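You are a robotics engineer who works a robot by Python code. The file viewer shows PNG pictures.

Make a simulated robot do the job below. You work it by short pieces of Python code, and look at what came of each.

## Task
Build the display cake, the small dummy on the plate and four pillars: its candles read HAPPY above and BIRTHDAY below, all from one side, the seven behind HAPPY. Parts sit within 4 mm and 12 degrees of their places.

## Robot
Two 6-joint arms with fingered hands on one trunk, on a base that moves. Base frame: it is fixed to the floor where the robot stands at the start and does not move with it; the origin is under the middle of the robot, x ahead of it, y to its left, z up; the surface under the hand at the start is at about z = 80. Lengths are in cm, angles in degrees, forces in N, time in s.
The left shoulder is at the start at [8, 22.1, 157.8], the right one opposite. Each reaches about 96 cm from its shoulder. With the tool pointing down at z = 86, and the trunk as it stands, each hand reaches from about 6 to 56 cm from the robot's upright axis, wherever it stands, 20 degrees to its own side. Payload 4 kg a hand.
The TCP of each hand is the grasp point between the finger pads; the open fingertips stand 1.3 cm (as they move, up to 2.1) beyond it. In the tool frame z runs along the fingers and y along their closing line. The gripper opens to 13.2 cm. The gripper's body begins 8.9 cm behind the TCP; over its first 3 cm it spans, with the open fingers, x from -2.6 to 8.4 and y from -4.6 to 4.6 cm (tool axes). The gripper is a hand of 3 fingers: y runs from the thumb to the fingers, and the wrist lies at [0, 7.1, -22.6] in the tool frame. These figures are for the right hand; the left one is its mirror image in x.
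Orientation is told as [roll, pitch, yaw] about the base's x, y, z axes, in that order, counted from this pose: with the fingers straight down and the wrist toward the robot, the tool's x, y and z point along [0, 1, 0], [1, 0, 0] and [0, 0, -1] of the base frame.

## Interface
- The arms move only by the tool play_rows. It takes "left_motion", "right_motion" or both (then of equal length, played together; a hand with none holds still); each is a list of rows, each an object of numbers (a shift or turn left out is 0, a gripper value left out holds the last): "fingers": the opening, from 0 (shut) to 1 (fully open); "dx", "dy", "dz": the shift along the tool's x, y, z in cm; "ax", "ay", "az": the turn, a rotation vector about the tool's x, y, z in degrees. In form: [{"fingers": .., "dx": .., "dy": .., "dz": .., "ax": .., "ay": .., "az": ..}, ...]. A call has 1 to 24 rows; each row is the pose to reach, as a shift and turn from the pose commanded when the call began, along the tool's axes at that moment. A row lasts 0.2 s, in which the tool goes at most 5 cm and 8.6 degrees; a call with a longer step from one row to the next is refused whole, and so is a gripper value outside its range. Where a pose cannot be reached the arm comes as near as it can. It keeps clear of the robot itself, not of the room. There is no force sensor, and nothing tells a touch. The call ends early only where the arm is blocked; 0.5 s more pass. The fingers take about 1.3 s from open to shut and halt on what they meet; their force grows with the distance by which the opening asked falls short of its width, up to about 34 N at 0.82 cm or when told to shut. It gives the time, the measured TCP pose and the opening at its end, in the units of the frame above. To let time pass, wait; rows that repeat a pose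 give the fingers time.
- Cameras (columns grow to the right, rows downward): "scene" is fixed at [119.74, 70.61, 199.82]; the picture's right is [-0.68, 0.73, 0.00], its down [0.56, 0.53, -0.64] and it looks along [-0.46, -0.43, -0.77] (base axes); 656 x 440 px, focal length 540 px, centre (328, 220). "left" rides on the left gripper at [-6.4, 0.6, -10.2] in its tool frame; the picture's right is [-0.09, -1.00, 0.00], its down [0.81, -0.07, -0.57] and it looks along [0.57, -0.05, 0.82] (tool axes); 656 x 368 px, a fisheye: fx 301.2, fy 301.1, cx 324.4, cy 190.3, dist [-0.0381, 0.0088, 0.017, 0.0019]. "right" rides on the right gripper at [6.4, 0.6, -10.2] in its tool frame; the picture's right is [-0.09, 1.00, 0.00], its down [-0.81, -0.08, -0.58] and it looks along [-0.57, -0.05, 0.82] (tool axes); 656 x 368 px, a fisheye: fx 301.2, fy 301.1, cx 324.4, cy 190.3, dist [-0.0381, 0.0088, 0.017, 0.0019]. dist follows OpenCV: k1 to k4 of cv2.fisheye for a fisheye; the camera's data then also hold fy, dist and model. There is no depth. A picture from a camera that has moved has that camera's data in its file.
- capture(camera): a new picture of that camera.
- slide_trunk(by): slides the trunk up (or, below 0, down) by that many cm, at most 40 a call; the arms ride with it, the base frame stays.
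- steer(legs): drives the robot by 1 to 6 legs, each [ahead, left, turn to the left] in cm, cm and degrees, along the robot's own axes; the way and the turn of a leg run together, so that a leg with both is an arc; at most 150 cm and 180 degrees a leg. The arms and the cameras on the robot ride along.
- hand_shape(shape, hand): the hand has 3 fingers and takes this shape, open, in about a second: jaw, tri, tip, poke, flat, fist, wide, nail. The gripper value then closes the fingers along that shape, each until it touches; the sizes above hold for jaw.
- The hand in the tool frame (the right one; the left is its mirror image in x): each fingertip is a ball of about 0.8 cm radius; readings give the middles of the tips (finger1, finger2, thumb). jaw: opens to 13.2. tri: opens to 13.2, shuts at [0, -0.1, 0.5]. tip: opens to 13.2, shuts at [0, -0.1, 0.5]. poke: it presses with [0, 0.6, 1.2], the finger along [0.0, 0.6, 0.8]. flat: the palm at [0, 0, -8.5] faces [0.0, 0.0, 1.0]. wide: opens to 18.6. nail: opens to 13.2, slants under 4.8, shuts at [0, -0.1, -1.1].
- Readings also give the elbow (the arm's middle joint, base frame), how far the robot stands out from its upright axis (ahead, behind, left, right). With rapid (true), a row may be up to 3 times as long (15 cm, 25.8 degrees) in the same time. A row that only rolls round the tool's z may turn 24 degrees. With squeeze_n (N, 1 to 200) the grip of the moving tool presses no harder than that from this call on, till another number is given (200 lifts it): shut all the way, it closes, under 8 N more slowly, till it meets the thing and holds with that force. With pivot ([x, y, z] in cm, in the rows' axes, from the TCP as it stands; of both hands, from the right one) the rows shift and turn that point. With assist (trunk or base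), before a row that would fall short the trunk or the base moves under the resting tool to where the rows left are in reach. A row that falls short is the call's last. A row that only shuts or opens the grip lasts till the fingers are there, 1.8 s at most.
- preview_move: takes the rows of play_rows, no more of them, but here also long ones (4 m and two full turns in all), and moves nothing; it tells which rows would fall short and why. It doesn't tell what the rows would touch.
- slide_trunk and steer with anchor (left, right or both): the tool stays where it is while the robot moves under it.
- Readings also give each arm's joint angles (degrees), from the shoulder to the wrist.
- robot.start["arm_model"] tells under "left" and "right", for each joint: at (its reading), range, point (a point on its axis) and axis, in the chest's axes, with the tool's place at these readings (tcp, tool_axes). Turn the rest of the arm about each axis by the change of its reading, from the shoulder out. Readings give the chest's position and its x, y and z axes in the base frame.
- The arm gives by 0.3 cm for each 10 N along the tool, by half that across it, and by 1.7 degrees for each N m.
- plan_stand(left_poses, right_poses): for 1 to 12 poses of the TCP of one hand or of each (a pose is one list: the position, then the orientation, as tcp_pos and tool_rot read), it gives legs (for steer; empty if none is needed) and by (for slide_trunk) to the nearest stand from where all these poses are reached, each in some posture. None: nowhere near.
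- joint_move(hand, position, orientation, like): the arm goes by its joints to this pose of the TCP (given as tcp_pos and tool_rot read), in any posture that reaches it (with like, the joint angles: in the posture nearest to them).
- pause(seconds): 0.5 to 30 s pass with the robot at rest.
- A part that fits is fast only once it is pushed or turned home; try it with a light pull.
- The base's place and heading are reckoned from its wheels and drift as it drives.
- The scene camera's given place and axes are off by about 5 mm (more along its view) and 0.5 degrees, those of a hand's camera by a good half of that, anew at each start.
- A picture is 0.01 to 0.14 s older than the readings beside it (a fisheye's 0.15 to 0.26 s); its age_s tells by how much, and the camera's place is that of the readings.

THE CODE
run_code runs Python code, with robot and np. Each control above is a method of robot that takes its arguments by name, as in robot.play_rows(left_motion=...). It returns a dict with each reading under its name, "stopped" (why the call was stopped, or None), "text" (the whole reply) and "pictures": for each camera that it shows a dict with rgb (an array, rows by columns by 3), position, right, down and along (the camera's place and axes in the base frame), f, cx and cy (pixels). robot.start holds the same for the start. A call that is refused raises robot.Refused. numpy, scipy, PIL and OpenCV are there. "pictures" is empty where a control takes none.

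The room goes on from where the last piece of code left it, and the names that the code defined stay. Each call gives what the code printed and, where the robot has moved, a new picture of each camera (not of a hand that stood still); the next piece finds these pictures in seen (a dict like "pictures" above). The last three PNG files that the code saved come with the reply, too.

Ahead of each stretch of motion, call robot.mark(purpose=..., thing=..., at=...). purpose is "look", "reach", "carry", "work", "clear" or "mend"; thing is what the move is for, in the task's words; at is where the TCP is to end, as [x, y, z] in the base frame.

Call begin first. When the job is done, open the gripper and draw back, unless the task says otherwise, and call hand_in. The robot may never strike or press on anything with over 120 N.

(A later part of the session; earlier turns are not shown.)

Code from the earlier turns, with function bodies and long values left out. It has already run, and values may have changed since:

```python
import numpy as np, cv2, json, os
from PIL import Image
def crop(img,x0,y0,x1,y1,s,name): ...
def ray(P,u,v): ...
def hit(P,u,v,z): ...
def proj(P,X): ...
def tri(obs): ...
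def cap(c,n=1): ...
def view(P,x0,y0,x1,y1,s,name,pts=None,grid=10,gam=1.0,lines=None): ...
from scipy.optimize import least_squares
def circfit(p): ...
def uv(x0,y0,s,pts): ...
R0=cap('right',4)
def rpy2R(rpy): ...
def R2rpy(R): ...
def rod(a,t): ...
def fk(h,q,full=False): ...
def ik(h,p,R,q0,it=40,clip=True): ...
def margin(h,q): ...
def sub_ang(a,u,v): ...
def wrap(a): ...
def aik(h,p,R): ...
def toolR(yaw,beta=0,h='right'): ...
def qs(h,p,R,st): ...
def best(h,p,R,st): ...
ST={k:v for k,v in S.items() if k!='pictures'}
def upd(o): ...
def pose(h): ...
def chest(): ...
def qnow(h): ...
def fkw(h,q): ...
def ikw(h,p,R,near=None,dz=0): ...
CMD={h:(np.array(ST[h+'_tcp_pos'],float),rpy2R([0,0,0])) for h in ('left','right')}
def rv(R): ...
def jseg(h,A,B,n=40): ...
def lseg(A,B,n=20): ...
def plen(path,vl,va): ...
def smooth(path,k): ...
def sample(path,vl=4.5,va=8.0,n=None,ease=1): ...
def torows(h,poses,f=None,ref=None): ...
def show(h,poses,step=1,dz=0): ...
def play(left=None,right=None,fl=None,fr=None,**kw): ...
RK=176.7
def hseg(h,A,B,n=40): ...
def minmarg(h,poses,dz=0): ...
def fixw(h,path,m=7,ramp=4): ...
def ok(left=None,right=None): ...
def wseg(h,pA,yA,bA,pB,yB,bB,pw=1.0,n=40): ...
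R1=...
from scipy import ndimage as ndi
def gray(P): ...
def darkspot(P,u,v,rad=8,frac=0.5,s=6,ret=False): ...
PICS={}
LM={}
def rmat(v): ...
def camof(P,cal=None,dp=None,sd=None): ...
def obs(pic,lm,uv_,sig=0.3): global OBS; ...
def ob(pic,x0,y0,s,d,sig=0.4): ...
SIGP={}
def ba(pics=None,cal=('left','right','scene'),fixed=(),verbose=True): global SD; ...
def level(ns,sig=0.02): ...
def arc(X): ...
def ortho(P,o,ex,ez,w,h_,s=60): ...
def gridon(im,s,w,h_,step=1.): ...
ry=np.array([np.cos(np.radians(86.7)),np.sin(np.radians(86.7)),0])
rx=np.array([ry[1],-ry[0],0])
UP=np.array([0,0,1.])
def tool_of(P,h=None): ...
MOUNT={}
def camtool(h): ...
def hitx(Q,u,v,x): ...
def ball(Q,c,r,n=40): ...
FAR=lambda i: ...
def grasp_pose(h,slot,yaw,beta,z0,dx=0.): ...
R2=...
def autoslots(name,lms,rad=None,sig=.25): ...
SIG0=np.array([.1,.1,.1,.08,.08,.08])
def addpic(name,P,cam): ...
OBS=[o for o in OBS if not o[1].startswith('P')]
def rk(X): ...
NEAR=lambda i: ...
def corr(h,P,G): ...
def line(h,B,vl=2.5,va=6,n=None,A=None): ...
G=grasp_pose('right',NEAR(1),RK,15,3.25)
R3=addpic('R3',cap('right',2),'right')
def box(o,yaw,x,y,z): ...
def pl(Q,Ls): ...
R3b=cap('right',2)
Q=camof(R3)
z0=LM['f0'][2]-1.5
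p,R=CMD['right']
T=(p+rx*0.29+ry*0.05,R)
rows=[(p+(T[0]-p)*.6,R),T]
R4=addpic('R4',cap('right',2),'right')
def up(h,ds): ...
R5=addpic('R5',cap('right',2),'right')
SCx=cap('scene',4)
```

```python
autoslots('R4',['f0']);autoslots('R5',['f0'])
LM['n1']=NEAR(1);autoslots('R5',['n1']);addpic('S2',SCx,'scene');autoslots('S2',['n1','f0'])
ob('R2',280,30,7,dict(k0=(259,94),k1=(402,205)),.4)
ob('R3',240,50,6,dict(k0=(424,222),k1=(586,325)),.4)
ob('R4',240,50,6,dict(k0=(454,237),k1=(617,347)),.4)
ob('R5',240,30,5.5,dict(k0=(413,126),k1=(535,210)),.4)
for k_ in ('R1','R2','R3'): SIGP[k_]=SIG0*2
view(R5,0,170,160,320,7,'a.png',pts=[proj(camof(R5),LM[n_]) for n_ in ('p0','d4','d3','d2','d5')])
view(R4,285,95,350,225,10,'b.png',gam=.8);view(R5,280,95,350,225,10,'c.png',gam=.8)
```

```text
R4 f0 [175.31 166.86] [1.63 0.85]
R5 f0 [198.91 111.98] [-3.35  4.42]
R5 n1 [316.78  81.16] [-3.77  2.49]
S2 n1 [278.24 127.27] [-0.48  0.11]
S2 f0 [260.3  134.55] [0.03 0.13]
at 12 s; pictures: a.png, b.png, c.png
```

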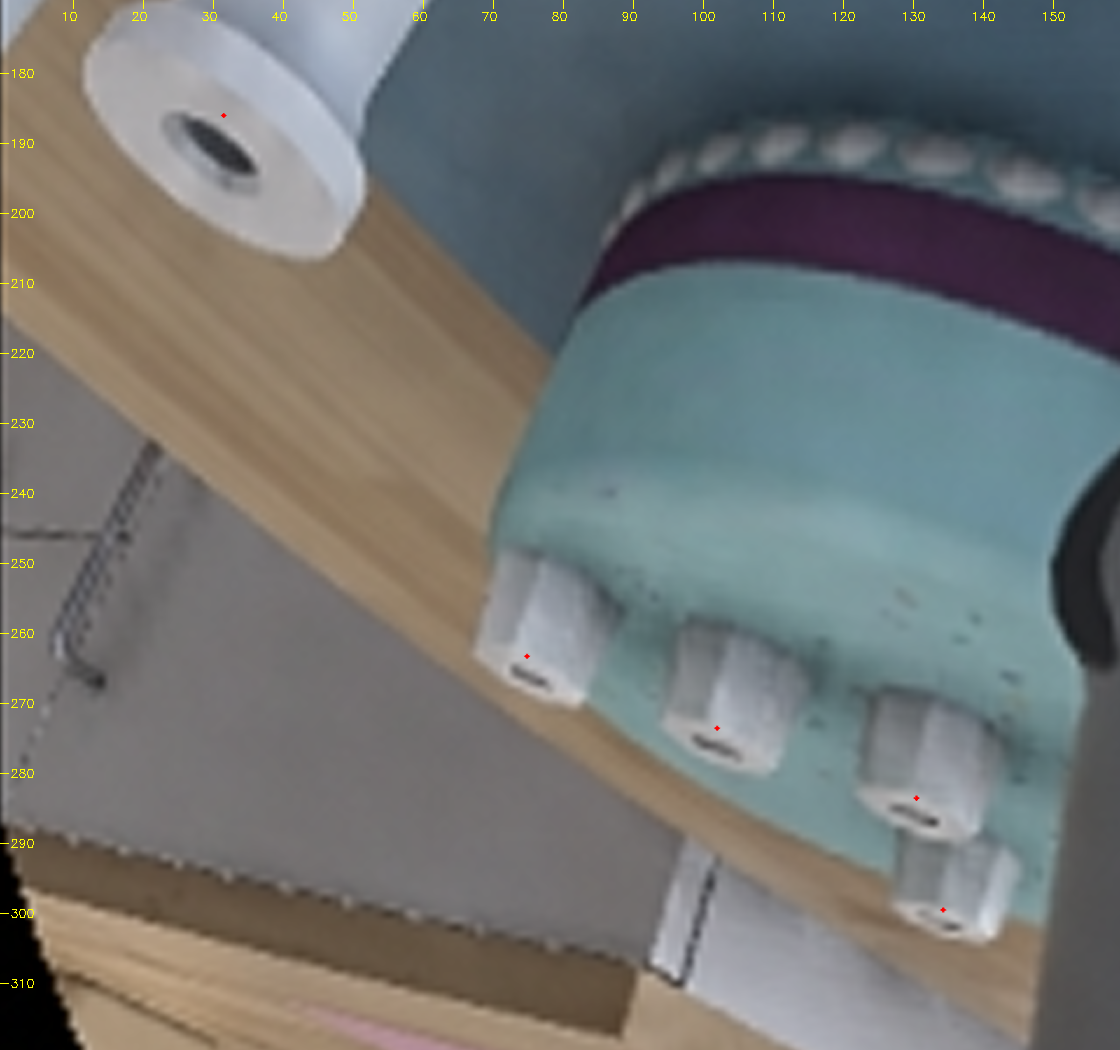

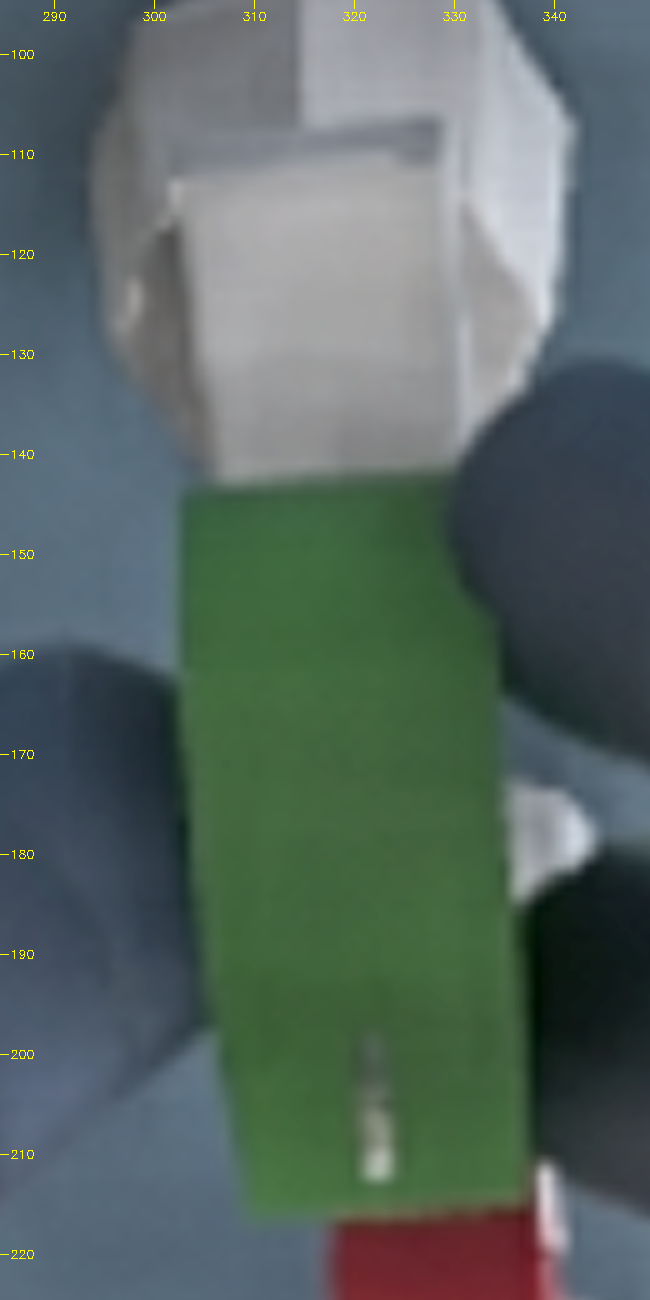

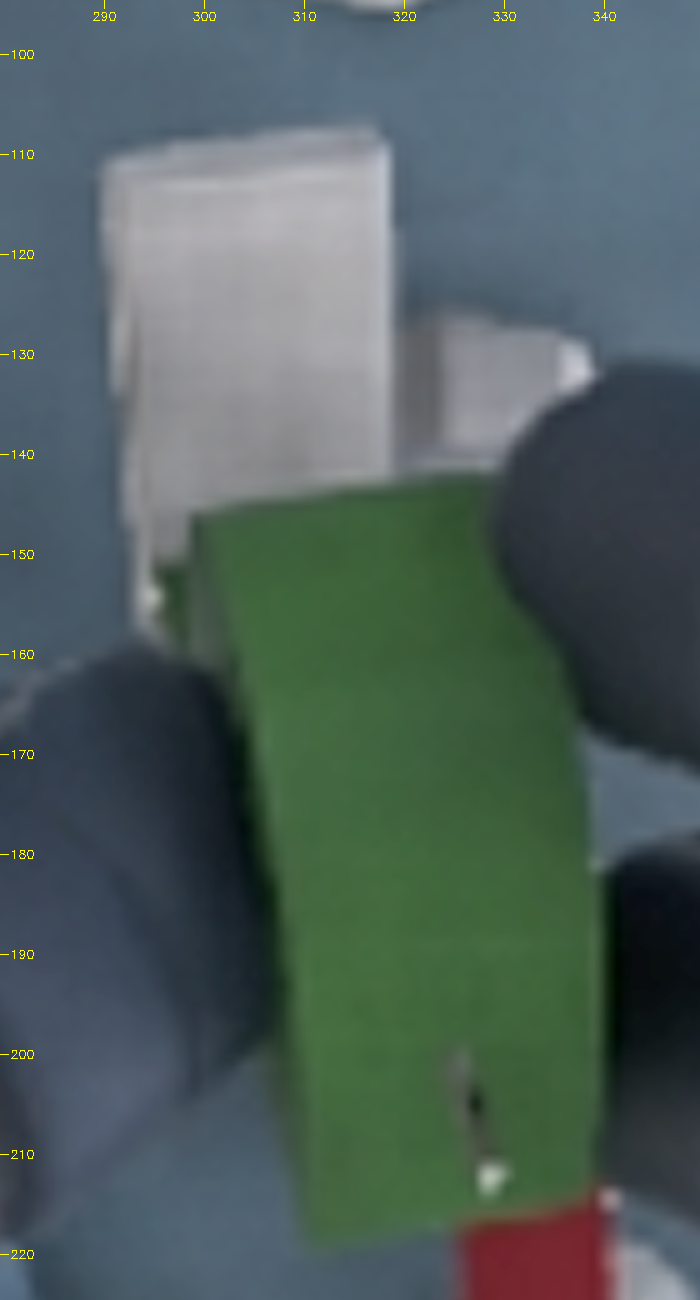

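```python
ob('R5',0,170,7,dict(p0=(215,153),d4=(531,678),d3=(715,746),d2=(914,815),d5=(939,921)),.3)
MOUNT['right']=(np.array([6.4,.6,-10.2]),MOUNT['right'][1]@rmat(np.radians(MOUNT['right'][1].T@np.array([0,0.03,-0.15]))))
MOUNT['left']=(np.array([-6.4,.6,-10.2]),MOUNT['left'][1])
for k_ in PICS: SIGP[k_]=np.array([.12,.12,.12,.12,.12,.12])
ba()
for n_ in ('d0','d2','d4','d5','f0','n1','p0','k0'): print(n_,LM[n_],SD['L',n_])
print(rk(LM['n1']))
for P in (R0,R1,R2,R3,R4,R5):
    p,R=tool_of(P);print(P['name'],p,'-tcp',p-P['tcp'][0],rv(R@P['tcp'][1].T),'-cmd',(p-P['cmd'][0],rv(R@P['cmd'][1].T)) if 'cmd' in P else '')
def LF(yaw): 
    "letter frame: x to the viewer's right, y to the front, z up (a left-handed triple is avoided by x=y cross z)"
    f=np.array([np.cos(np.radians(yaw)),np.sin(np.radians(yaw)),0]);r=np.cross(UP,f);return np.c_[r,-f,UP]
print(LF(RK))
F4=dict(bl=(168,152),br=(442,118),tl=(172,181),tr=(442,151),sl=(182,494),el=(250,1221),er=(534,1204),w=(377,1172))
F5=dict(bl=(103,160),br=(374,125),tl=(120,198),tr=(391,160),sl=(193,516),el=(312,1249),er=(598,1201),w=(491,1183))
Q=camof(R4);B_=LF(RK)
for n_,z in dict(bl=0,br=0,tl=.3,tr=.3,sl=2.5,el=4.2,er=4.2,w=4.8).items():
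    X=hit(Q,*uv(285,95,10,[F4[n_]])[0],LM['n1'][2]+z);print(n_,B_.T@(X-LM['n1']))
```

```text
cost 55.6 n 154
left [ 0.08 -0.05 -0.13  0.04  0.02  0.01] [0.23 0.22 0.22 0.29 0.3  0.29]
right [ 0.1  -0.17 -0.12  0.13  0.06 -0.04] [0.09 0.14 0.17 0.12 0.16 0.16]
scene [-0.13  0.27  0.1  -0.11  0.13  0.07] [0.39 0.37 0.47 0.14 0.14 0.17]
L0 [-0.02 -0.03  0.02 -0.01  0.    0.  ]
R0 [ 0.04 -0.    0.04 -0.01 -0.02  0.03]
R1 [ 0.03  0.07 -0.06  0.03 -0.03 -0.13]
R2 [ 0.16  0.07  0.11 -0.07 -0.17  0.31]
R3 [-0.07  0.06 -0.04  0.03  0.1  -0.09]
R4 [ 0.01 -0.1   0.14 -0.03 -0.06  0.04]
R5 [-0.17 -0.06 -0.18  0.06  0.08 -0.15]
d0 [ 50.49 -14.15  89.55] [0.08 0.08 0.2 ]
d2 [ 56.14 -18.58  89.56] [0.08 0.07 0.2 ]
d4 [ 61.8  -23.01  89.55] [0.08 0.08 0.2 ]
d5 [ 60.33 -13.26  89.55] [0.09 0.09 0.2 ]
f0 [ 39.94 -33.51  84.2 ] [0.07 0.08 0.2 ]
n1 [ 32.43 -33.15  82.68] [0.08 0.1  0.22]
p0 [ 50.83 -35.67  90.86] [0.08 0.08 0.2 ]
k0 [ 32.37 -34.25  80.57] [0.08 0.14 0.31]
[-7.51 -0.08 -1.52]
R0 [ 61.97 -28.3   98.6 ] -tcp [0.15 0.04 0.  ] [-0.04 -0.02 -0.12] -cmd 
R1 [ 49.95 -23.97  98.06] -tcp [ 0.29  0.01 -0.19] [ 0.01 -0.01 -0.13] -cmd 
R2 [ 32.32 -33.12  92.39] -tcp [ 0.32  0.24 -0.05] [-0.09 -0.12  0.52] -cmd (array([0.06, 0.14, 0.28]), array([-0.09, -0.22,  0.42]))
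R3 [ 32.03 -33.28  86.5 ] -tcp [ 0.13  0.11 -0.06] [-0.05 -0.07  0.01] -cmd (array([-0.2 , -0.  ,  0.25]), array([-0.21,  0.02, -0.01]))
R4 [ 32.28 -33.38  86.29] -tcp [-0.   -0.01 -0.1 ] [-0.02 -0.16  0.19] -cmd (array([-0.24, -0.14,  0.04]), array([-0.18, -0.08,  0.17]))
R5 [ 32.27 -33.28  91.14] -tcp [ 0.1   0.03 -0.23] [-0.08  0.01 -0.07] -cmd (array([-0.25, -0.04, -0.11]), array([-0.25, -0.01, -0.09]))
[[-0.06  1.    0.  ]
 [-1.   -0.06  0.  ]
 [ 0.   -0.    1.  ]]
bl [1.28 0.65 0.  ]
br [ 1.33 -0.65  0.  ]
tl [1.32 0.61 0.3 ]
tr [ 1.34 -0.64  0.3 ]
sl [1.28 0.51 2.5 ]
el [-1.42  0.57  4.2 ]
er [-1.45 -0.67  4.2 ]
w [-0.31 -0.09  4.8 ]
at 12 s; pictures: none, as the robot has not moved
```

```python
def fitpose(h,M,U,T0,sig=.3,pivot=(0,0,3.3),sp=(.05,.15,.05),sr=(15,3,5)):
    "pose (o,B) of a held thing in the tool frame from model points M and pixels U, near T0"
    Q=camtool(h);M=np.array(M,float);U=np.array(U,float);pv=np.array(pivot,float)
    def T(x):
        B=T0[1]@rmat(np.radians(x[3:]));return T0[0]+T0[1]@(pv+x[:3])-B@pv,B
    def f(x):
        o,B=T(x);return np.r_[((proj(Q,o+M@B.T)-U)/np.reshape(sig,(-1,1))).ravel(),x[:3]/sp,x[3:]/sr]
    s=least_squares(f,np.zeros(6));o,B=T(s.x)
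    print('fit',s.x,'res',(proj(Q,o+M@B.T)-U).round(1).tolist());return o,B
def intool(P,slot,yaw):
    p,R=tool_of(P);return R.T@(np.array(slot)-p),R.T@LF(yaw)
T4=intool(R4,LM['n1']-LF(RK)[:,0]*0.04,RK)
ZZ=dict(bl=0,br=0,tl=.3,tr=.3,sl=2.5,el=4.2,er=4.2,w=4.8)
Qt=camtool('right');MP={}
for n_,z in ZZ.items():
    w=ray(Qt,*uv(285,95,10,[F4[n_]])[0]);c=T4[1].T@(Qt['position']-T4[0]);w=T4[1].T@w;MP[n_]=c+w*(z-c[2])/w[2]
# the bar's corners and the wick lie symmetric about the tab's plane
y0=np.mean([MP[k][1] for k in ('bl','br','tl','tr')]);y1=np.mean([MP[k][1] for k in ('el','er')]);print(y0,y1)
for k in MP: MP[k][1]-=y0+(y1-y0)*MP[k][2]/4.2
T4=fitpose('right',list(MP.values()),uv(285,95,10,[F4[k] for k in MP]),T4)
T5=fitpose('right',list(MP.values()),uv(280,95,10,[F5[k] for k in MP]),T4)
print(T4[0],T5[0],T5[0]+T5[1]@[0,0,-1.4])
def place_pose(T,slot,yaw,above):
    R=LF(yaw)@T[1].T;return np.array(slot)+UP*above-R@T[0],R
dv=LM['d4']-LM['d0'];DY=np.degrees(np.arctan2(dv[1],dv[0]))-90+360;print(DY)
Hh=place_pose(T5,LM['d2'],DY,3.2);print(Hh[0],R2rpy(Hh[1]))
A=CMD['right'];path=lseg(A,Hh,30)
path=[(p+UP*(4.8*np.sin(np.pi*t**0.62)),R) for (p,R),t in zip(path,np.linspace(0,1,len(path)))]
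pa=sample(path,3.5,7);show('right',pa);ok(right=pa)
```

```text
-0.0083348516410785 -0.05261007397120476
fit [ 0.   -0.04  0.    0.63  0.04 -0.1 ] res [[0.0, 0.1], [0.0, -0.1], [0.0, 0.1], [0.0, -0.1], [0.0, 0.0], [-0.0, 0.1], [-0.0, -0.1], [0.0, -0.0]]
fit [ 0.07  0.02  0.13  9.79 -1.02 -2.74] res [[-0.0, 1.3], [0.4, -0.6], [-0.4, 0.4], [-0.3, -0.8], [1.3, 0.1], [0.2, -0.0], [-0.3, -0.4], [-0.8, -0.1]]
[ 0.66 -0.14  3.56] [ 0.75 -0.72  3.35] [ 1.13 -0.97  4.67]
231.93951244825902
[ 56.26 -18.77  96.25] [ -16.1   -10.43 -125.3 ]
0 [ 33.1  -32.89  92.68] [-15.  -0. 178.] (array([ 42., -20., 105.,  38., -64., 135.]), np.float64(36.9))
1 [ 34.87 -31.81  95.02] [ -15.   -1. -178.] (array([ 37., -19., 108.,  36., -68., 139.]), np.float64(33.2))
2 [ 37.2  -30.39  96.61] [ -14.   -2. -172.] (array([ 31., -15., 108.,  34., -72., 141.]), np.float64(30.6))
3 [ 39.73 -28.84  97.56] [ -14.   -3. -166.] (array([ 26., -11., 107.,  33., -75., 143.]), np.float64(29.5))
4 [ 42.28 -27.3   97.97] [ -14.   -4. -160.] (array([ 21.,  -7., 103.,  33., -77., 142.]), np.float64(29.7))
5 [ 44.82 -25.75  98.01] [ -14.   -6. -154.] (array([ 17.,  -2.,  99.,  32., -79., 141.]), np.float64(30.9))
6 [ 47.36 -24.2   97.8 ] [ -14.   -7. -147.] (array([ 13.,   3.,  93.,  32., -81., 139.]), np.float64(33.0))
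7 [ 49.91 -22.65  97.43] [ -15.   -8. -141.] (array([ 10.,   8.,  86.,  33., -82., 136.]), np.float64(33.3))
8 [ 52.45 -21.1   96.98] [ -15.   -9. -135.] (array([  7.,  13.,  78.,  33., -82., 133.]), np.float64(32.7))
9 [ 54.99 -19.55  96.49] [ -16.  -10. -128.] (array([  4.,  19.,  69.,  33., -82., 128.]), np.float64(32.8))
10 [ 56.26 -18.77  96.25] [ -16.  -10. -125.] (array([  3.,  23.,  64.,  33., -82., 126.]), np.float64(33.1))
right 11 rows (np.float64(29.5), 3) every row is in reach
at 12 s; pictures: scene
```

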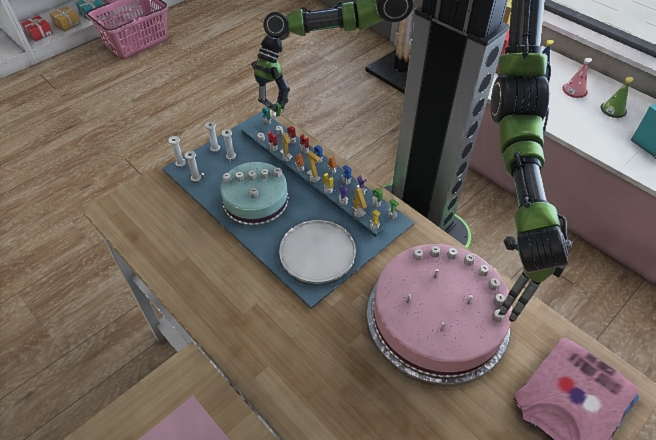

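```python
def settle(pa,A=None):
    "ease out, so that the picture at the end shows the hand at rest"
    a=pa[-2] if len(pa)>1 else A;b=pa[-1]
    return pa[:-1]+[lseg(a,b,8)[7],b,b]
def bias(h):
    p,R=pose(h);return p-CMD[h][0]
Hc=(Hh[0]-np.array([0.0,0,0]),Hh[1])
play(right=settle(pa))
R6=addpic('R6',cap('right',2),'right')
view(R6,0,0,656,368,2.2,'a.png',grid=50,pts=[proj(camof(R6),LM['d%d'%i]) for i in range(6)])
view(R6,260,50,370,230,7,'b.png',gam=.8)
SCx=cap('scene',6);view(SCx,220,135,285,195,16,'c.png')
```

```text
right t 15.0 at [ 55.98 -18.89  96.45] [-16.2, -10.5, -125.3] err [-0.28 -0.12  0.2 ] [ 0.    0.13 -0.01] gap 0.87 q [  3.  21.  67.  33. -83. 126.] chest [0.46, 0.17, 157.77]
at 15 s; pictures: scene, right, a.png, b.png, c.png
```

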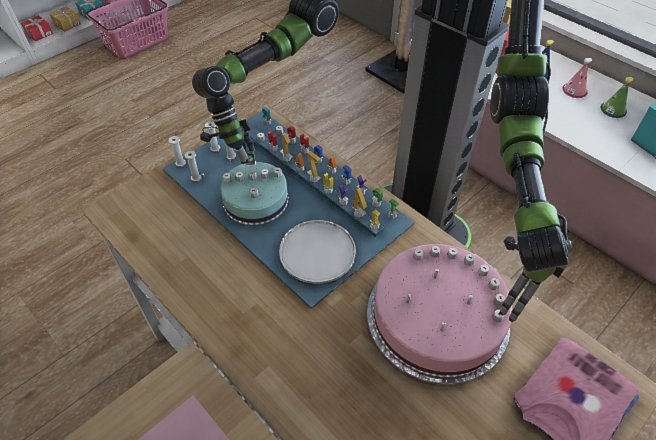

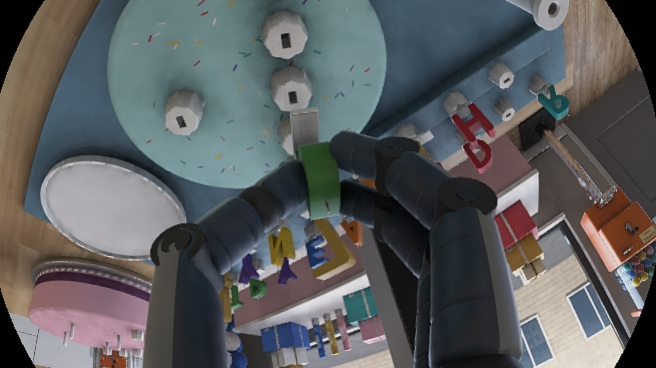

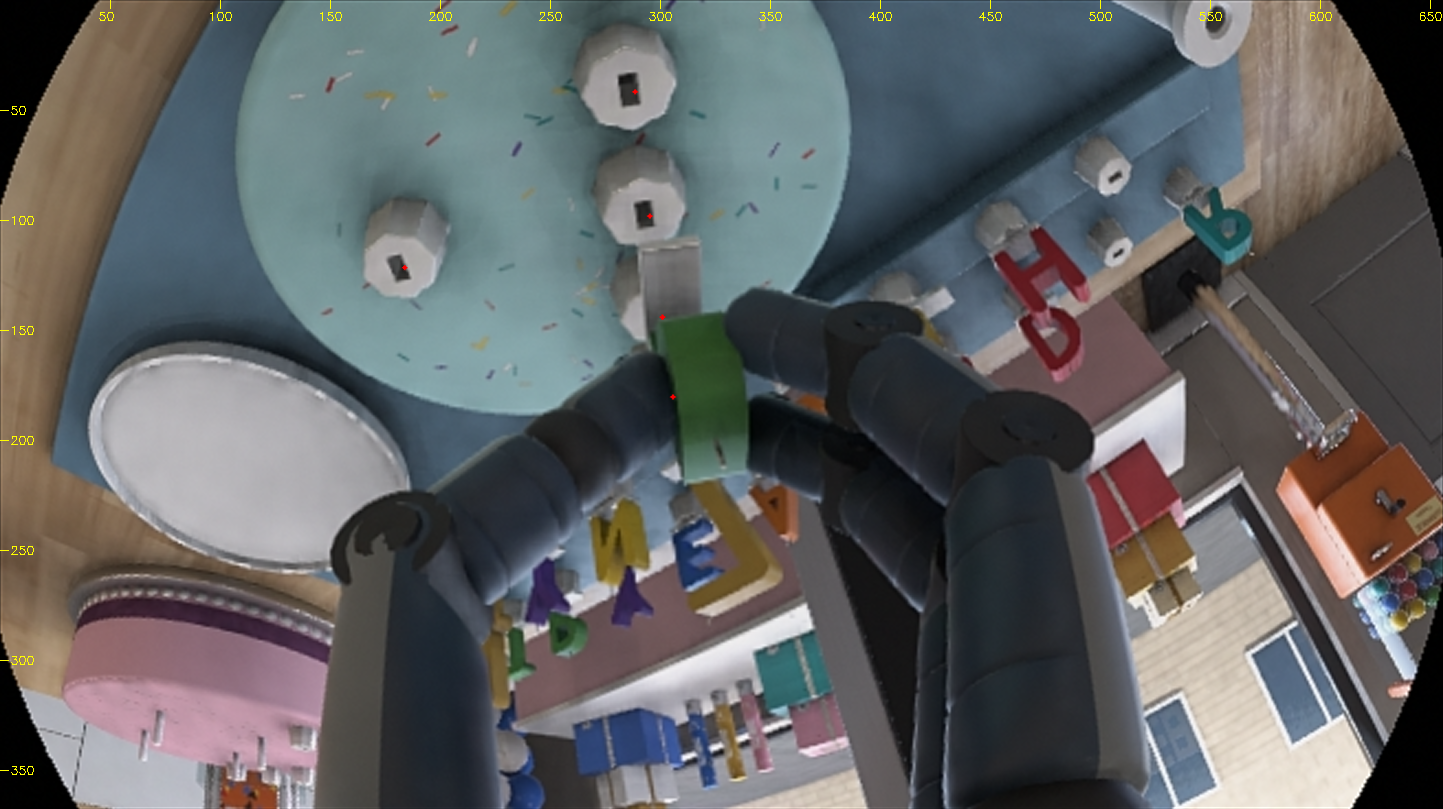

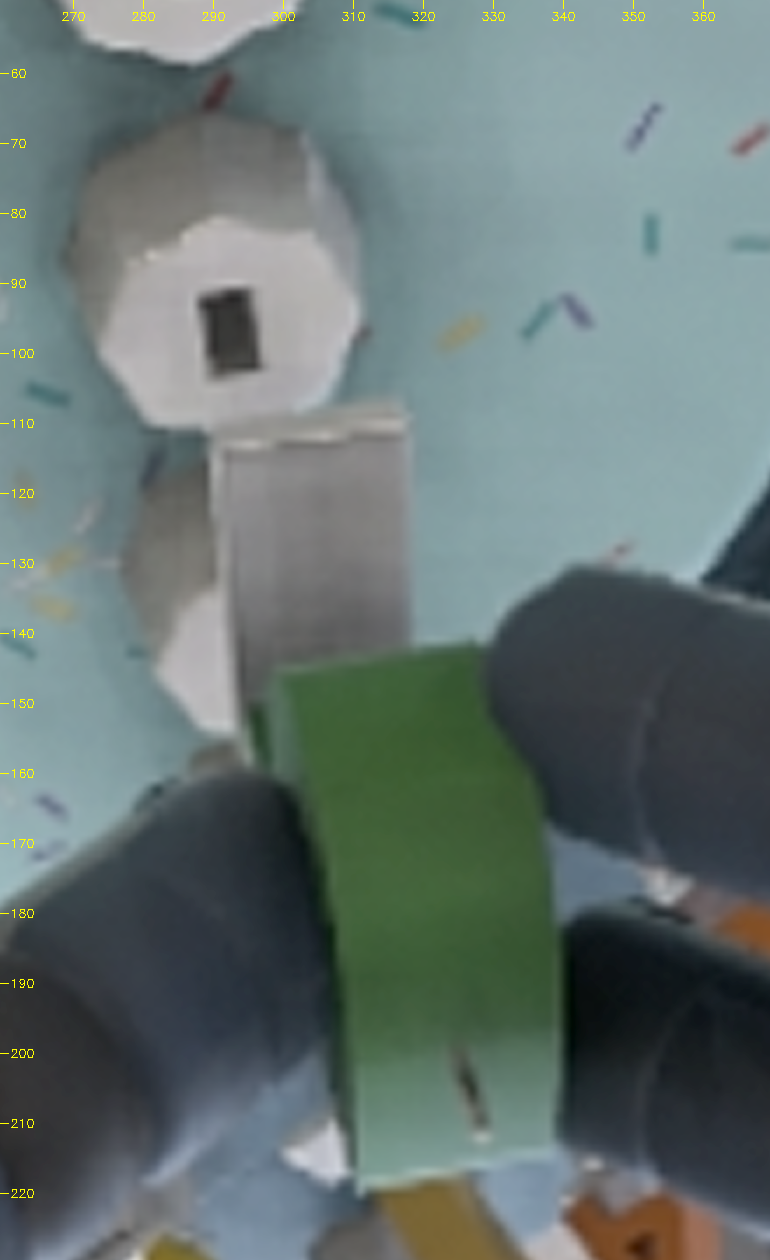

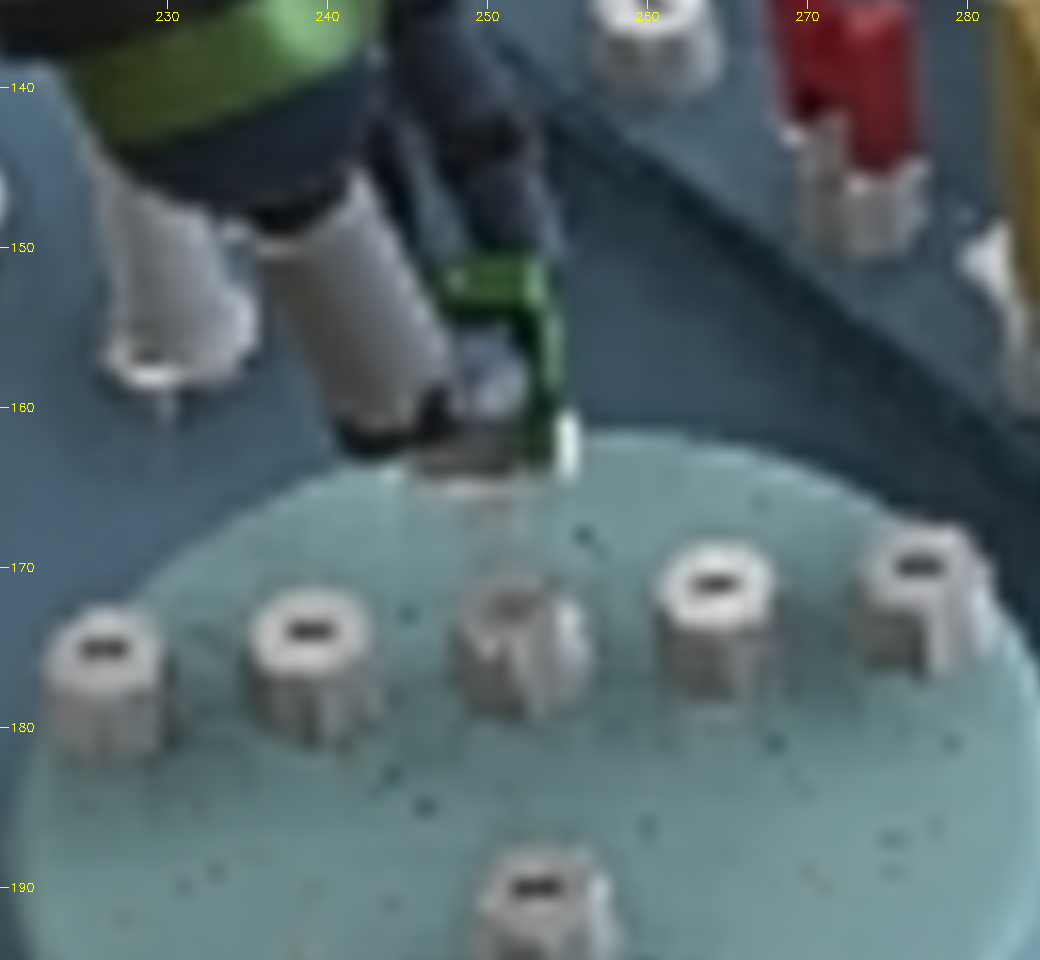

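```python
autoslots('R6',['d2','d3','d5']);autoslots('R6',['f0','n1'],5)
ba(verbose=False)
def blob(P,u,v,rad=5):
    "centre of a small coloured speck"
    a=P['f32'];x0=int(round(u))-rad;y0=int(round(v))-rad;w=a[y0:y0+2*rad+1,x0:x0+2*rad+1]
    if w.shape[:2]!=(2*rad+1,2*rad+1): return None
    bg=np.median(w.reshape(-1,3),0);d=np.linalg.norm(w-bg,axis=2);yy,xx=np.mgrid[:2*rad+1,:2*rad+1]
    near=np.hypot(xx+x0-u,yy+y0-v)<2.2;i=np.unravel_index(np.argmax(d*near),d.shape)
    lab,_=ndi.label(d>0.35*d[i]);m=lab==lab[i];W_=(d-0.35*d[i])*m
    return np.array([(W_*xx).sum()/W_.sum()+x0,(W_*yy).sum()/W_.sum()+y0])
for n_ in ('s1','s2','s3','s4','s5','s6','s7'):
    c=blob(R6,*proj(camof(R6),LM[n_]),6);print(n_,c-proj(camof(R6),LM[n_]));obs('R6',n_,c,.4)
ba()
def offs(P,T,slot,yaw,L=1.4):
    "held thing against the slot, in the slot's frame (right, back, up)"
    p,R=tool_of(P);B=LF(yaw);o=B.T@(p+R@T[0]-slot);M=B.T@R@T[1]
    print('base',o,'tip',o+M@[0,0,-L],'turn',rv(M));return o,M
dv=LM['d4']-LM['d0'];DY=np.degrees(np.arctan2(dv[1],dv[0]))-90+360;print(DY,LM['d2'],LM['d0'],LM['d4'])
offs(R6,T5,LM['d2'],DY)
addpic('S3',SCx,'scene')
p,R=tool_of(R6);o=p+R@T5[0];B=R@T5[1]
def wire(o,B,x,y,z):
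    c=lambda a,b,d:o+B@np.array([x[a],y[b],z[d]])
    return [[c(0,0,d),c(1,0,d),c(1,1,d),c(0,1,d),c(0,0,d)] for d in (0,1)]+[[c(a,b,0),c(a,b,1)] for a in (0,1) for b in (0,1)]
Q=camof(SCx)
a=view(SCx,238,148,266,182,28,None,lines=pl(Q,wire(o,B,(-1.4,1.4),(-.6,.6),(0,.3))+wire(o,B,(-.35,.35),(-.17,.17),(-1.4,0))),pts=[proj(Q,LM['d2'])]);b=view(SCx,238,148,266,182,28,None)
Image.fromarray(np.hstack([a,b])).save('c.png')
view(R6,280,95,350,225,10,'b.png',gam=.8,pts=proj(camtool('right'),T5[0]+np.array(list(MP.values()))@T5[1].T))
```

```text
R6 d2 [292.44  96.98] [-2.48 -0.73]
R6 d3 [285.45  40.18] [-2.79 -1.08]
R6 d5 [180.73 121.44] [-2.75  0.26]
R6 f0 [506.5   79.97] [-0.27 -1.44]
R6 n1 [507.92 114.65] [-1.08 -1.47]
s1 [-0.76 -0.27]
s2 [-0.1  -0.17]
s3 [-0.57  0.04]
s4 [-0.35  0.1 ]
s5 [-0.42 -0.09]
s6 [-2.31  0.2 ]
s7 [ 2.15 -0.77]
cost 108.6 n 178
left [ 0.04 -0.02 -0.06  0.02  0.01 -0.  ] [0.22 0.21 0.21 0.29 0.29 0.29]
right [ 0.12 -0.25 -0.06  0.02  0.02  0.03] [0.08 0.13 0.16 0.1  0.13 0.13]
scene [-0.16  0.15 -0.05 -0.2   0.14  0.11] [0.38 0.34 0.45 0.13 0.14 0.15]
L0 [-0.01 -0.01  0.01 -0.    0.    0.  ]
R0 [ 0.06  0.02  0.05  0.02 -0.02  0.04]
R1 [ 0.04  0.1  -0.02  0.04 -0.05 -0.12]
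R2 [ 0.17  0.05  0.11 -0.08 -0.2   0.34]
R3 [-0.05  0.05 -0.05  0.02  0.09 -0.06]
R4 [ 0.03 -0.1   0.13 -0.03 -0.06  0.04]
R5 [-0.15 -0.07 -0.18  0.05  0.06 -0.11]
R6 [-0.08 -0.02 -0.03 -0.02  0.05 -0.06]
  res R6 s6 [ 1.45 -0.31]
  res R6 s7 [-1.78  0.45]
231.88619131253395 [ 56.18 -18.56  89.49] [ 50.52 -14.11  89.48] [ 61.84 -23.    89.48]
base [-0.02 -0.22  3.36] tip [-0.02 -0.22  1.96] turn [-0.05  0.02  0.02]
at 15 s; pictures: c.png, b.png
```

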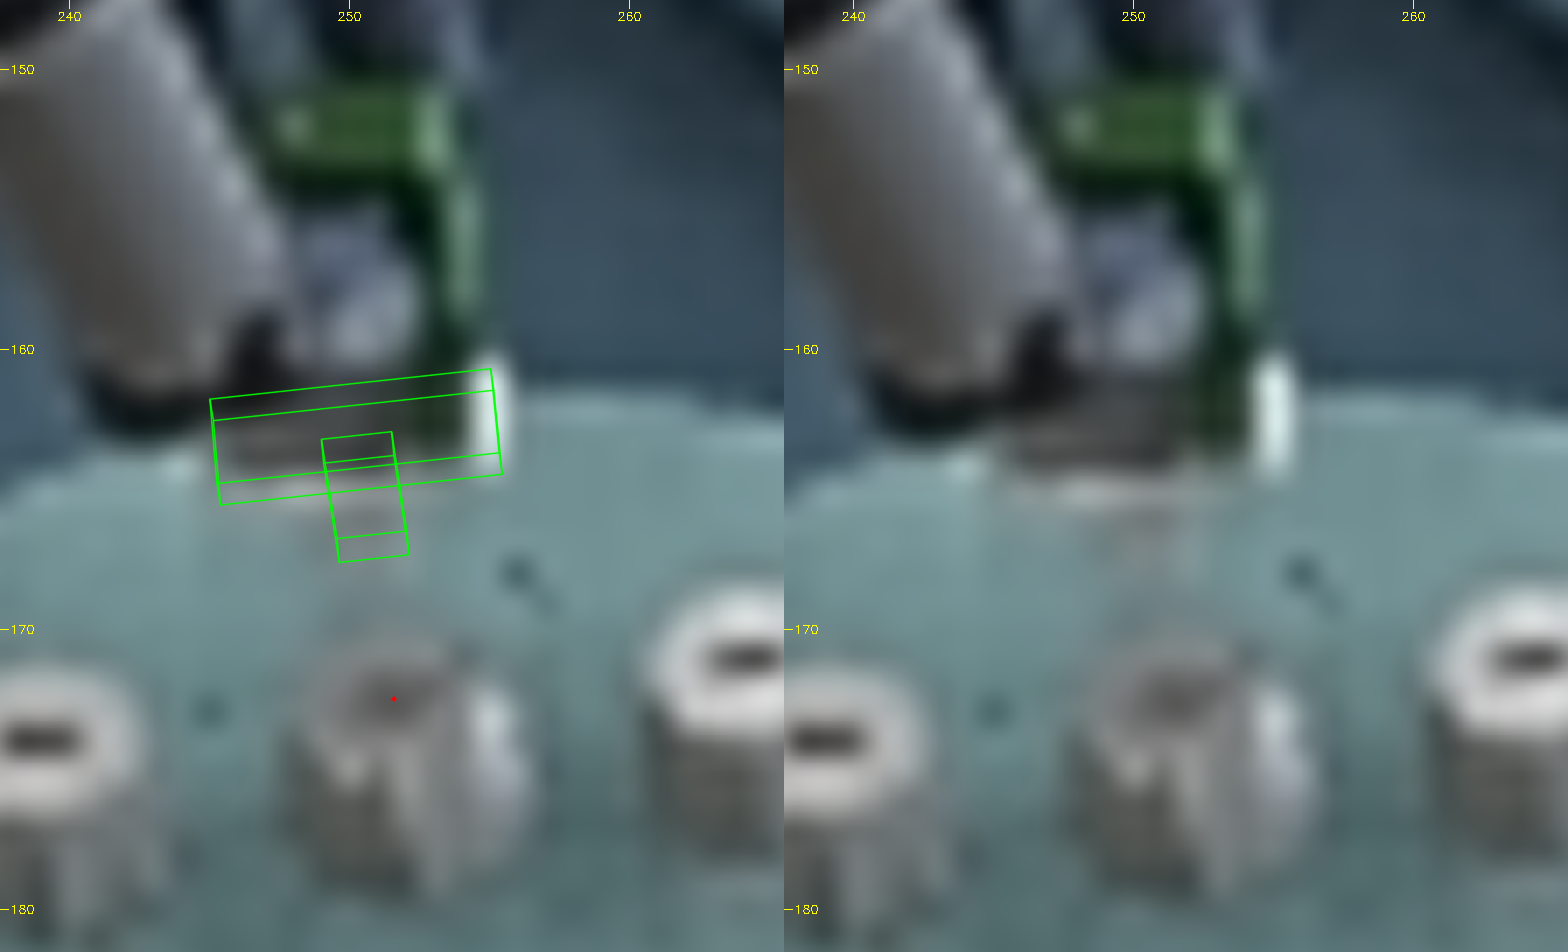

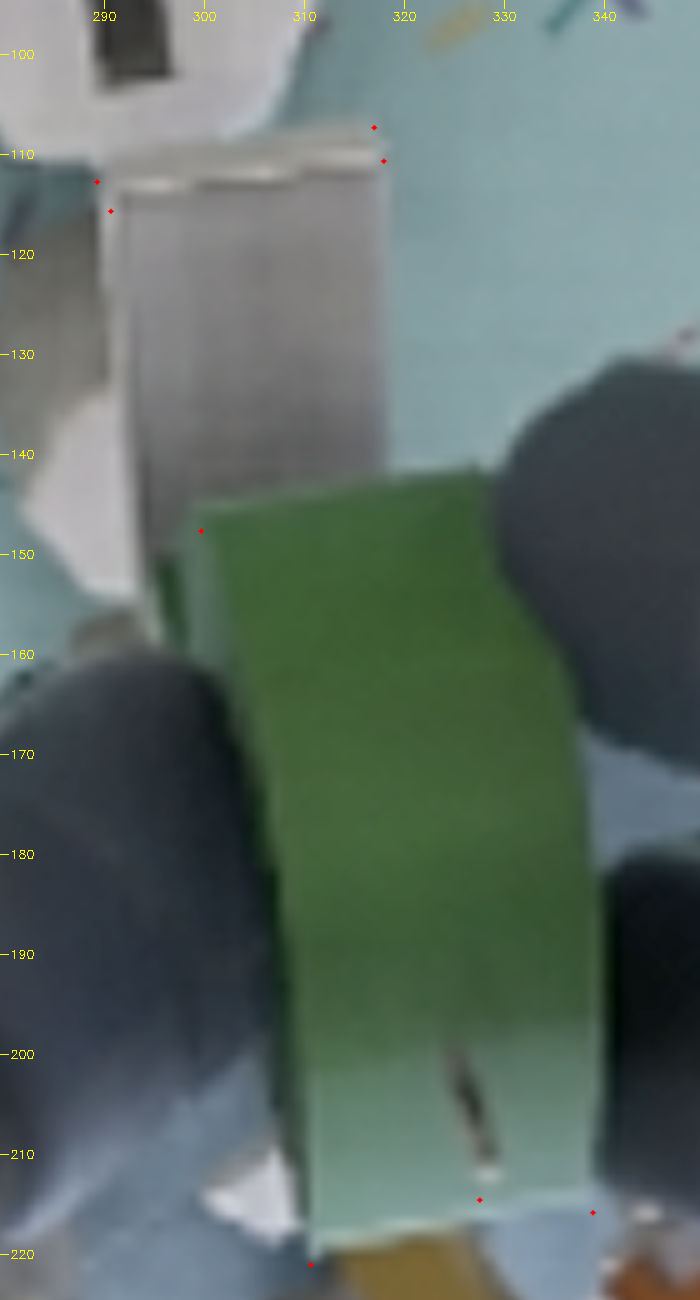

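```python
OBS=[o for o in OBS if not(o[0]=='R6' and o[1] in('s6','s7'))]
ba(verbose=False)
F6=dict(bl=(98,160),br=(373,125),tl=(118,196),tr=(389,160),sl=(196,513),el=(310,1250),er=(598,1194),w=(488,1177))
T4=intool(R4,LM['n1']-LF(RK)[:,0]*0.04,RK)
T4=fitpose('right',list(MP.values()),uv(285,95,10,[F4[k] for k in MP]),T4)
T6=fitpose('right',list(MP.values()),uv(280,95,10,[F6[k] for k in MP]),T4)
Qt=camtool('right')
def ov(P,T,x0=280,y0=95,x1=350,y1=225,s=10,h='right',top=4.3,w=1.39):
    Qt=camtool(h);return view(P,x0,y0,x1,y1,s,None,gam=.8,lines=pl(Qt,wire(*T,(-w,w),(-.62,.62),(0,.3))+[[T[0]+T[1]@[0,0,top],T[0]+T[1]@[0,0,top+.55]]]))
Image.fromarray(np.hstack([ov(R4,T4),ov(R6,T6)])).save('a.png')
offs(R6,T6,LM['d2'],DY);print(MP)
```

```text
fit [ 0.03 -0.05  0.07  0.6  -0.12 -0.17] res [[0.0, 0.1], [-0.0, -0.0], [0.0, 0.1], [-0.0, -0.0], [0.1, 0.2], [-0.0, -0.1], [-0.1, -0.3], [-0.0, -0.0]]
fit [ 0.09  0.02  0.13 10.07 -0.58 -3.04] res [[0.3, 1.2], [0.2, -0.6], [-0.3, 0.5], [-0.4, -0.8], [1.1, 0.1], [0.3, -0.5], [-0.5, -0.0], [-0.5, 0.0]]
base [-0.06 -0.24  3.25] tip [-0.06 -0.23  1.85] turn [ 0.19  0.26 -0.36]
{'bl': array([1.32, 0.65, 0.  ]), 'br': array([ 1.37, -0.64,  0.  ]), 'tl': array([1.36, 0.62, 0.3 ]), 'tr': array([ 1.38, -0.63,  0.3 ]), 'sl': array([1.32, 0.54, 2.5 ]), 'el': array([-1.38,  0.62,  4.2 ]), 'er': array([-1.41, -0.62,  4.2 ]), 'w': array([-0.27, -0.03,  4.8 ])}
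at 15 s; pictures: a.png
```

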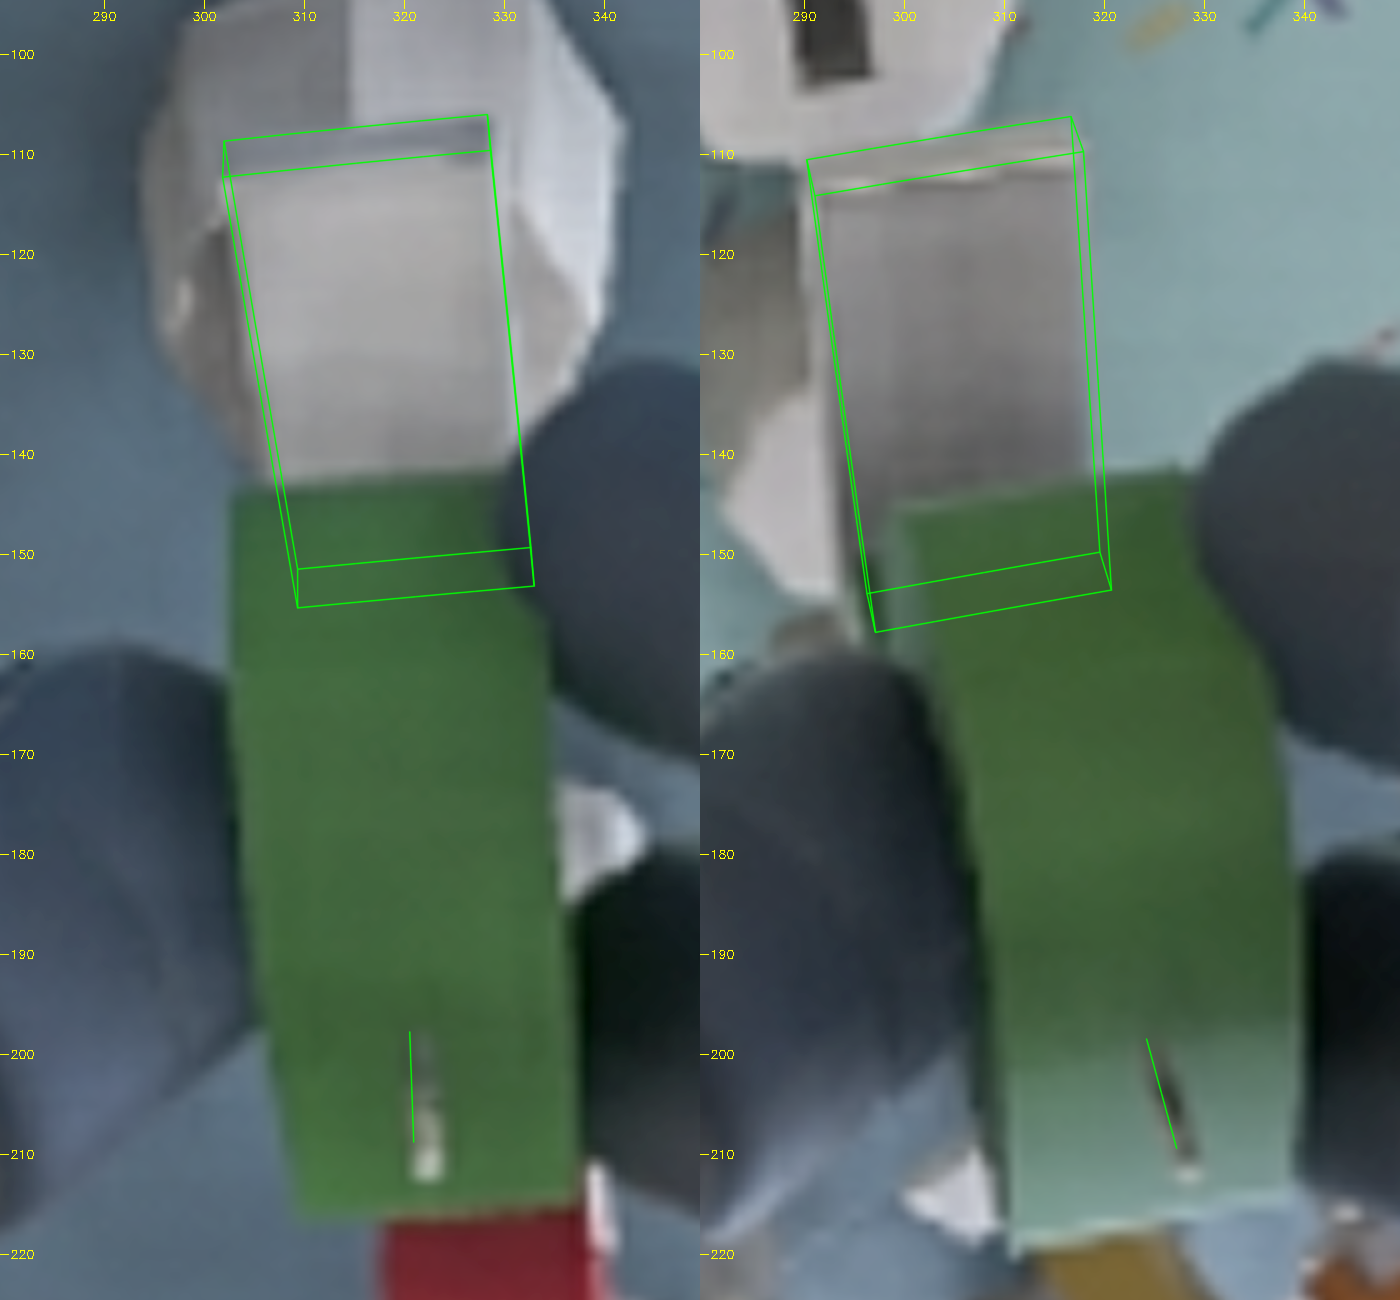

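```python
def fit2(h,pts,lns,T0,pivot=(0,0,3.3),sp=(.05,.15,.05),sr=(15,3,5)):
    "pts: (model xyz, uv, sigma u, sigma v); lns: (model a, model b, uv, sigma)"
    Q=camtool(h);pv=np.array(pivot,float)
    def T(x):
        B=T0[1]@rmat(np.radians(x[3:]));return T0[0]+T0[1]@(pv+x[:3])-B@pv,B
    def res(x):
        o,B=T(x);r=[];w=[]
        for m,u,su,sv in pts: r+=list(proj(Q,o+B@np.array(m,float))-u);w+=[su,sv]
        for a,b,u,s in lns:
            A_=proj(Q,o+B@np.array(a,float));B2=proj(Q,o+B@np.array(b,float));d=(B2-A_)/np.linalg.norm(B2-A_)
            e=np.array(u)-A_;r.append(d[0]*e[1]-d[1]*e[0]);w.append(s)
        return np.array(r),np.array(w)
    def f(x): r,w=res(x);return np.r_[r/w,x[:3]/sp,x[3:]/sr]
    s=least_squares(f,np.zeros(6));print('fit',s.x,'res',res(s.x)[0].round(1));return T(s.x)
U=lambda a,b,x0=280,y0=95,s=10:np.array(uv(x0,y0,s,[(a,b)])[0])
t_=.625
pts=[((1.37,t_,0),U(100,160),.4,.5),((1.37,-t_,0),U(373,125),.4,.5),((1.37,t_,.3),U(118,196),.4,.5),((1.37,-t_,.3),U(389,160),.4,.5),
     ((-1.38,t_,4.2),U(310,1250),.3,.6),((-1.38,-t_,4.2),U(598,1194),.3,.6),((0,0,5.0),U(488,1177),.4,2),((1.32,t_,2.5),U(196,513),.5,2)]
lns=[((1.37,-t_,.3),(-1.37,-t_,.3),U(388,450),.3),((1.37,t_,0),(-1.37,t_,0),U(130,560),.4),((1.37,t_,.3),(-1.37,t_,.3),U(146,500),.4)]
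T6=fit2('right',pts,lns,T4);o,M=offs(R6,T6,LM['d2'],DY)
Image.fromarray(ov(R6,T6)).save('a.png')
```

```text
fit [ 0.04  0.01  0.09 11.37 -0.81 -5.08] res [ 0.5  0.3 -0.3 -0.1 -0.4  0.4 -0.5 -0.1 -0.1 -0.5 -0.9 -0.4  1.1  0.2  0.2  0.6  0.1  1.3 -0.3]
base [-0.08 -0.19  3.21] tip [-0.08 -0.15  1.81] turn [ 1.49 -0.11 -2.39]
at 15 s; pictures: a.png
```

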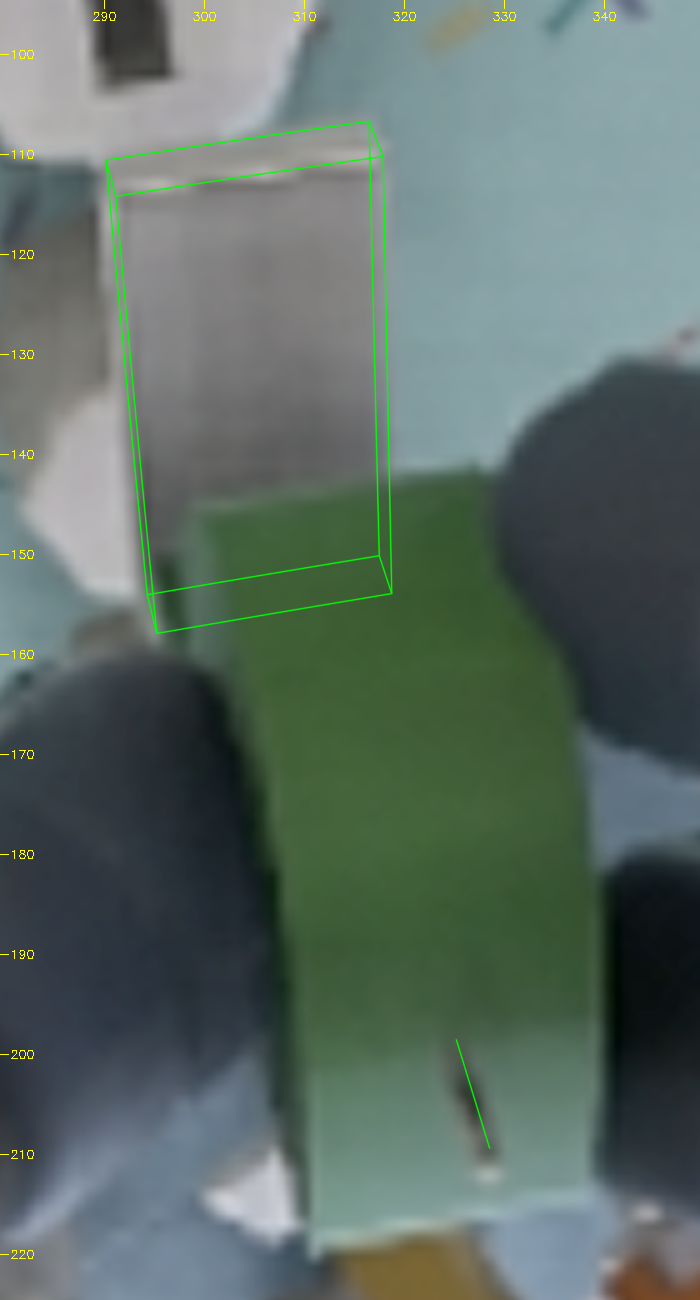

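```python
Tp=place_pose(T6,LM['d2']+LF(DY)[:,1]*0.015,DY,1.85)
C=corr('right',R6,Tp);print(C[0]-CMD['right'][0],rv(C[1]@CMD['right'][1].T))
A=CMD['right'];pa=[lseg(A,C,10)[i] for i in (4,8,10,10,10)]
play(right=pa)
R7=addpic('R7',cap('right',2),'right')
autoslots('R7',['d3','d5']);autoslots('R7',['f0','n1'],5)
def quick(name,skip=()):
    "pose of one new picture against the known marks"
    ba([name],cal=(),fixed=set(LM)-set(skip))
quick('R7')
for n_ in ('s1','s2','s3','s4','s5'):
    c=blob(R7,*proj(camof(R7),LM[n_]),6);print(n_,c-proj(camof(R7),LM[n_]));obs('R7',n_,c,.4)
quick('R7');offs(R7,T6,LM['d2'],DY)
Image.fromarray(ov(R7,T6,265,70,355,225,8)).save('a.png')
SCx=cap('scene',10);view(SCx,238,152,266,182,28,'b.png')
```

```text
[ 0.26  0.18 -1.36] [-1.1   1.    2.39]
right t 16.0 at [ 56.35 -18.81  94.99] [-16.4, -11.8, -123.1] err [-0.18 -0.22  0.1 ] [ 0.13  0.02 -0.24] gap 0.87 q [  3.  23.  61.  32. -82. 124.] chest [0.47, 0.17, 157.77]
R7 d3 [295.94  52.63] [2.74 0.34]
R7 d5 [179.82 135.75] [2.46 0.1 ]
R7 f0 [508.35  92.18] [ 0.98 -0.56]
R7 n1 [506.78 125.4 ] [ 0.87 -0.55]
cost 6.7 n 8
R7 [ 0.11  0.07 -0.01  0.    0.05 -0.14]
s1 [-0.5  -0.22]
s2 [-1.09  1.76]
s3 [-0.29  0.1 ]
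s4 [-0.29  0.04]
s5 [-0.07 -0.29]
cost 33.2 n 18
R7 [ 0.11  0.05  0.01  0.02  0.04 -0.14]
  res R7 s2 [ 0.87 -1.71]
base [0.12 0.06 1.85] tip [0.12 0.07 0.45] turn [ 0.2   0.14 -0.29]
at 16 s; pictures: scene, right, a.png, b.png
```

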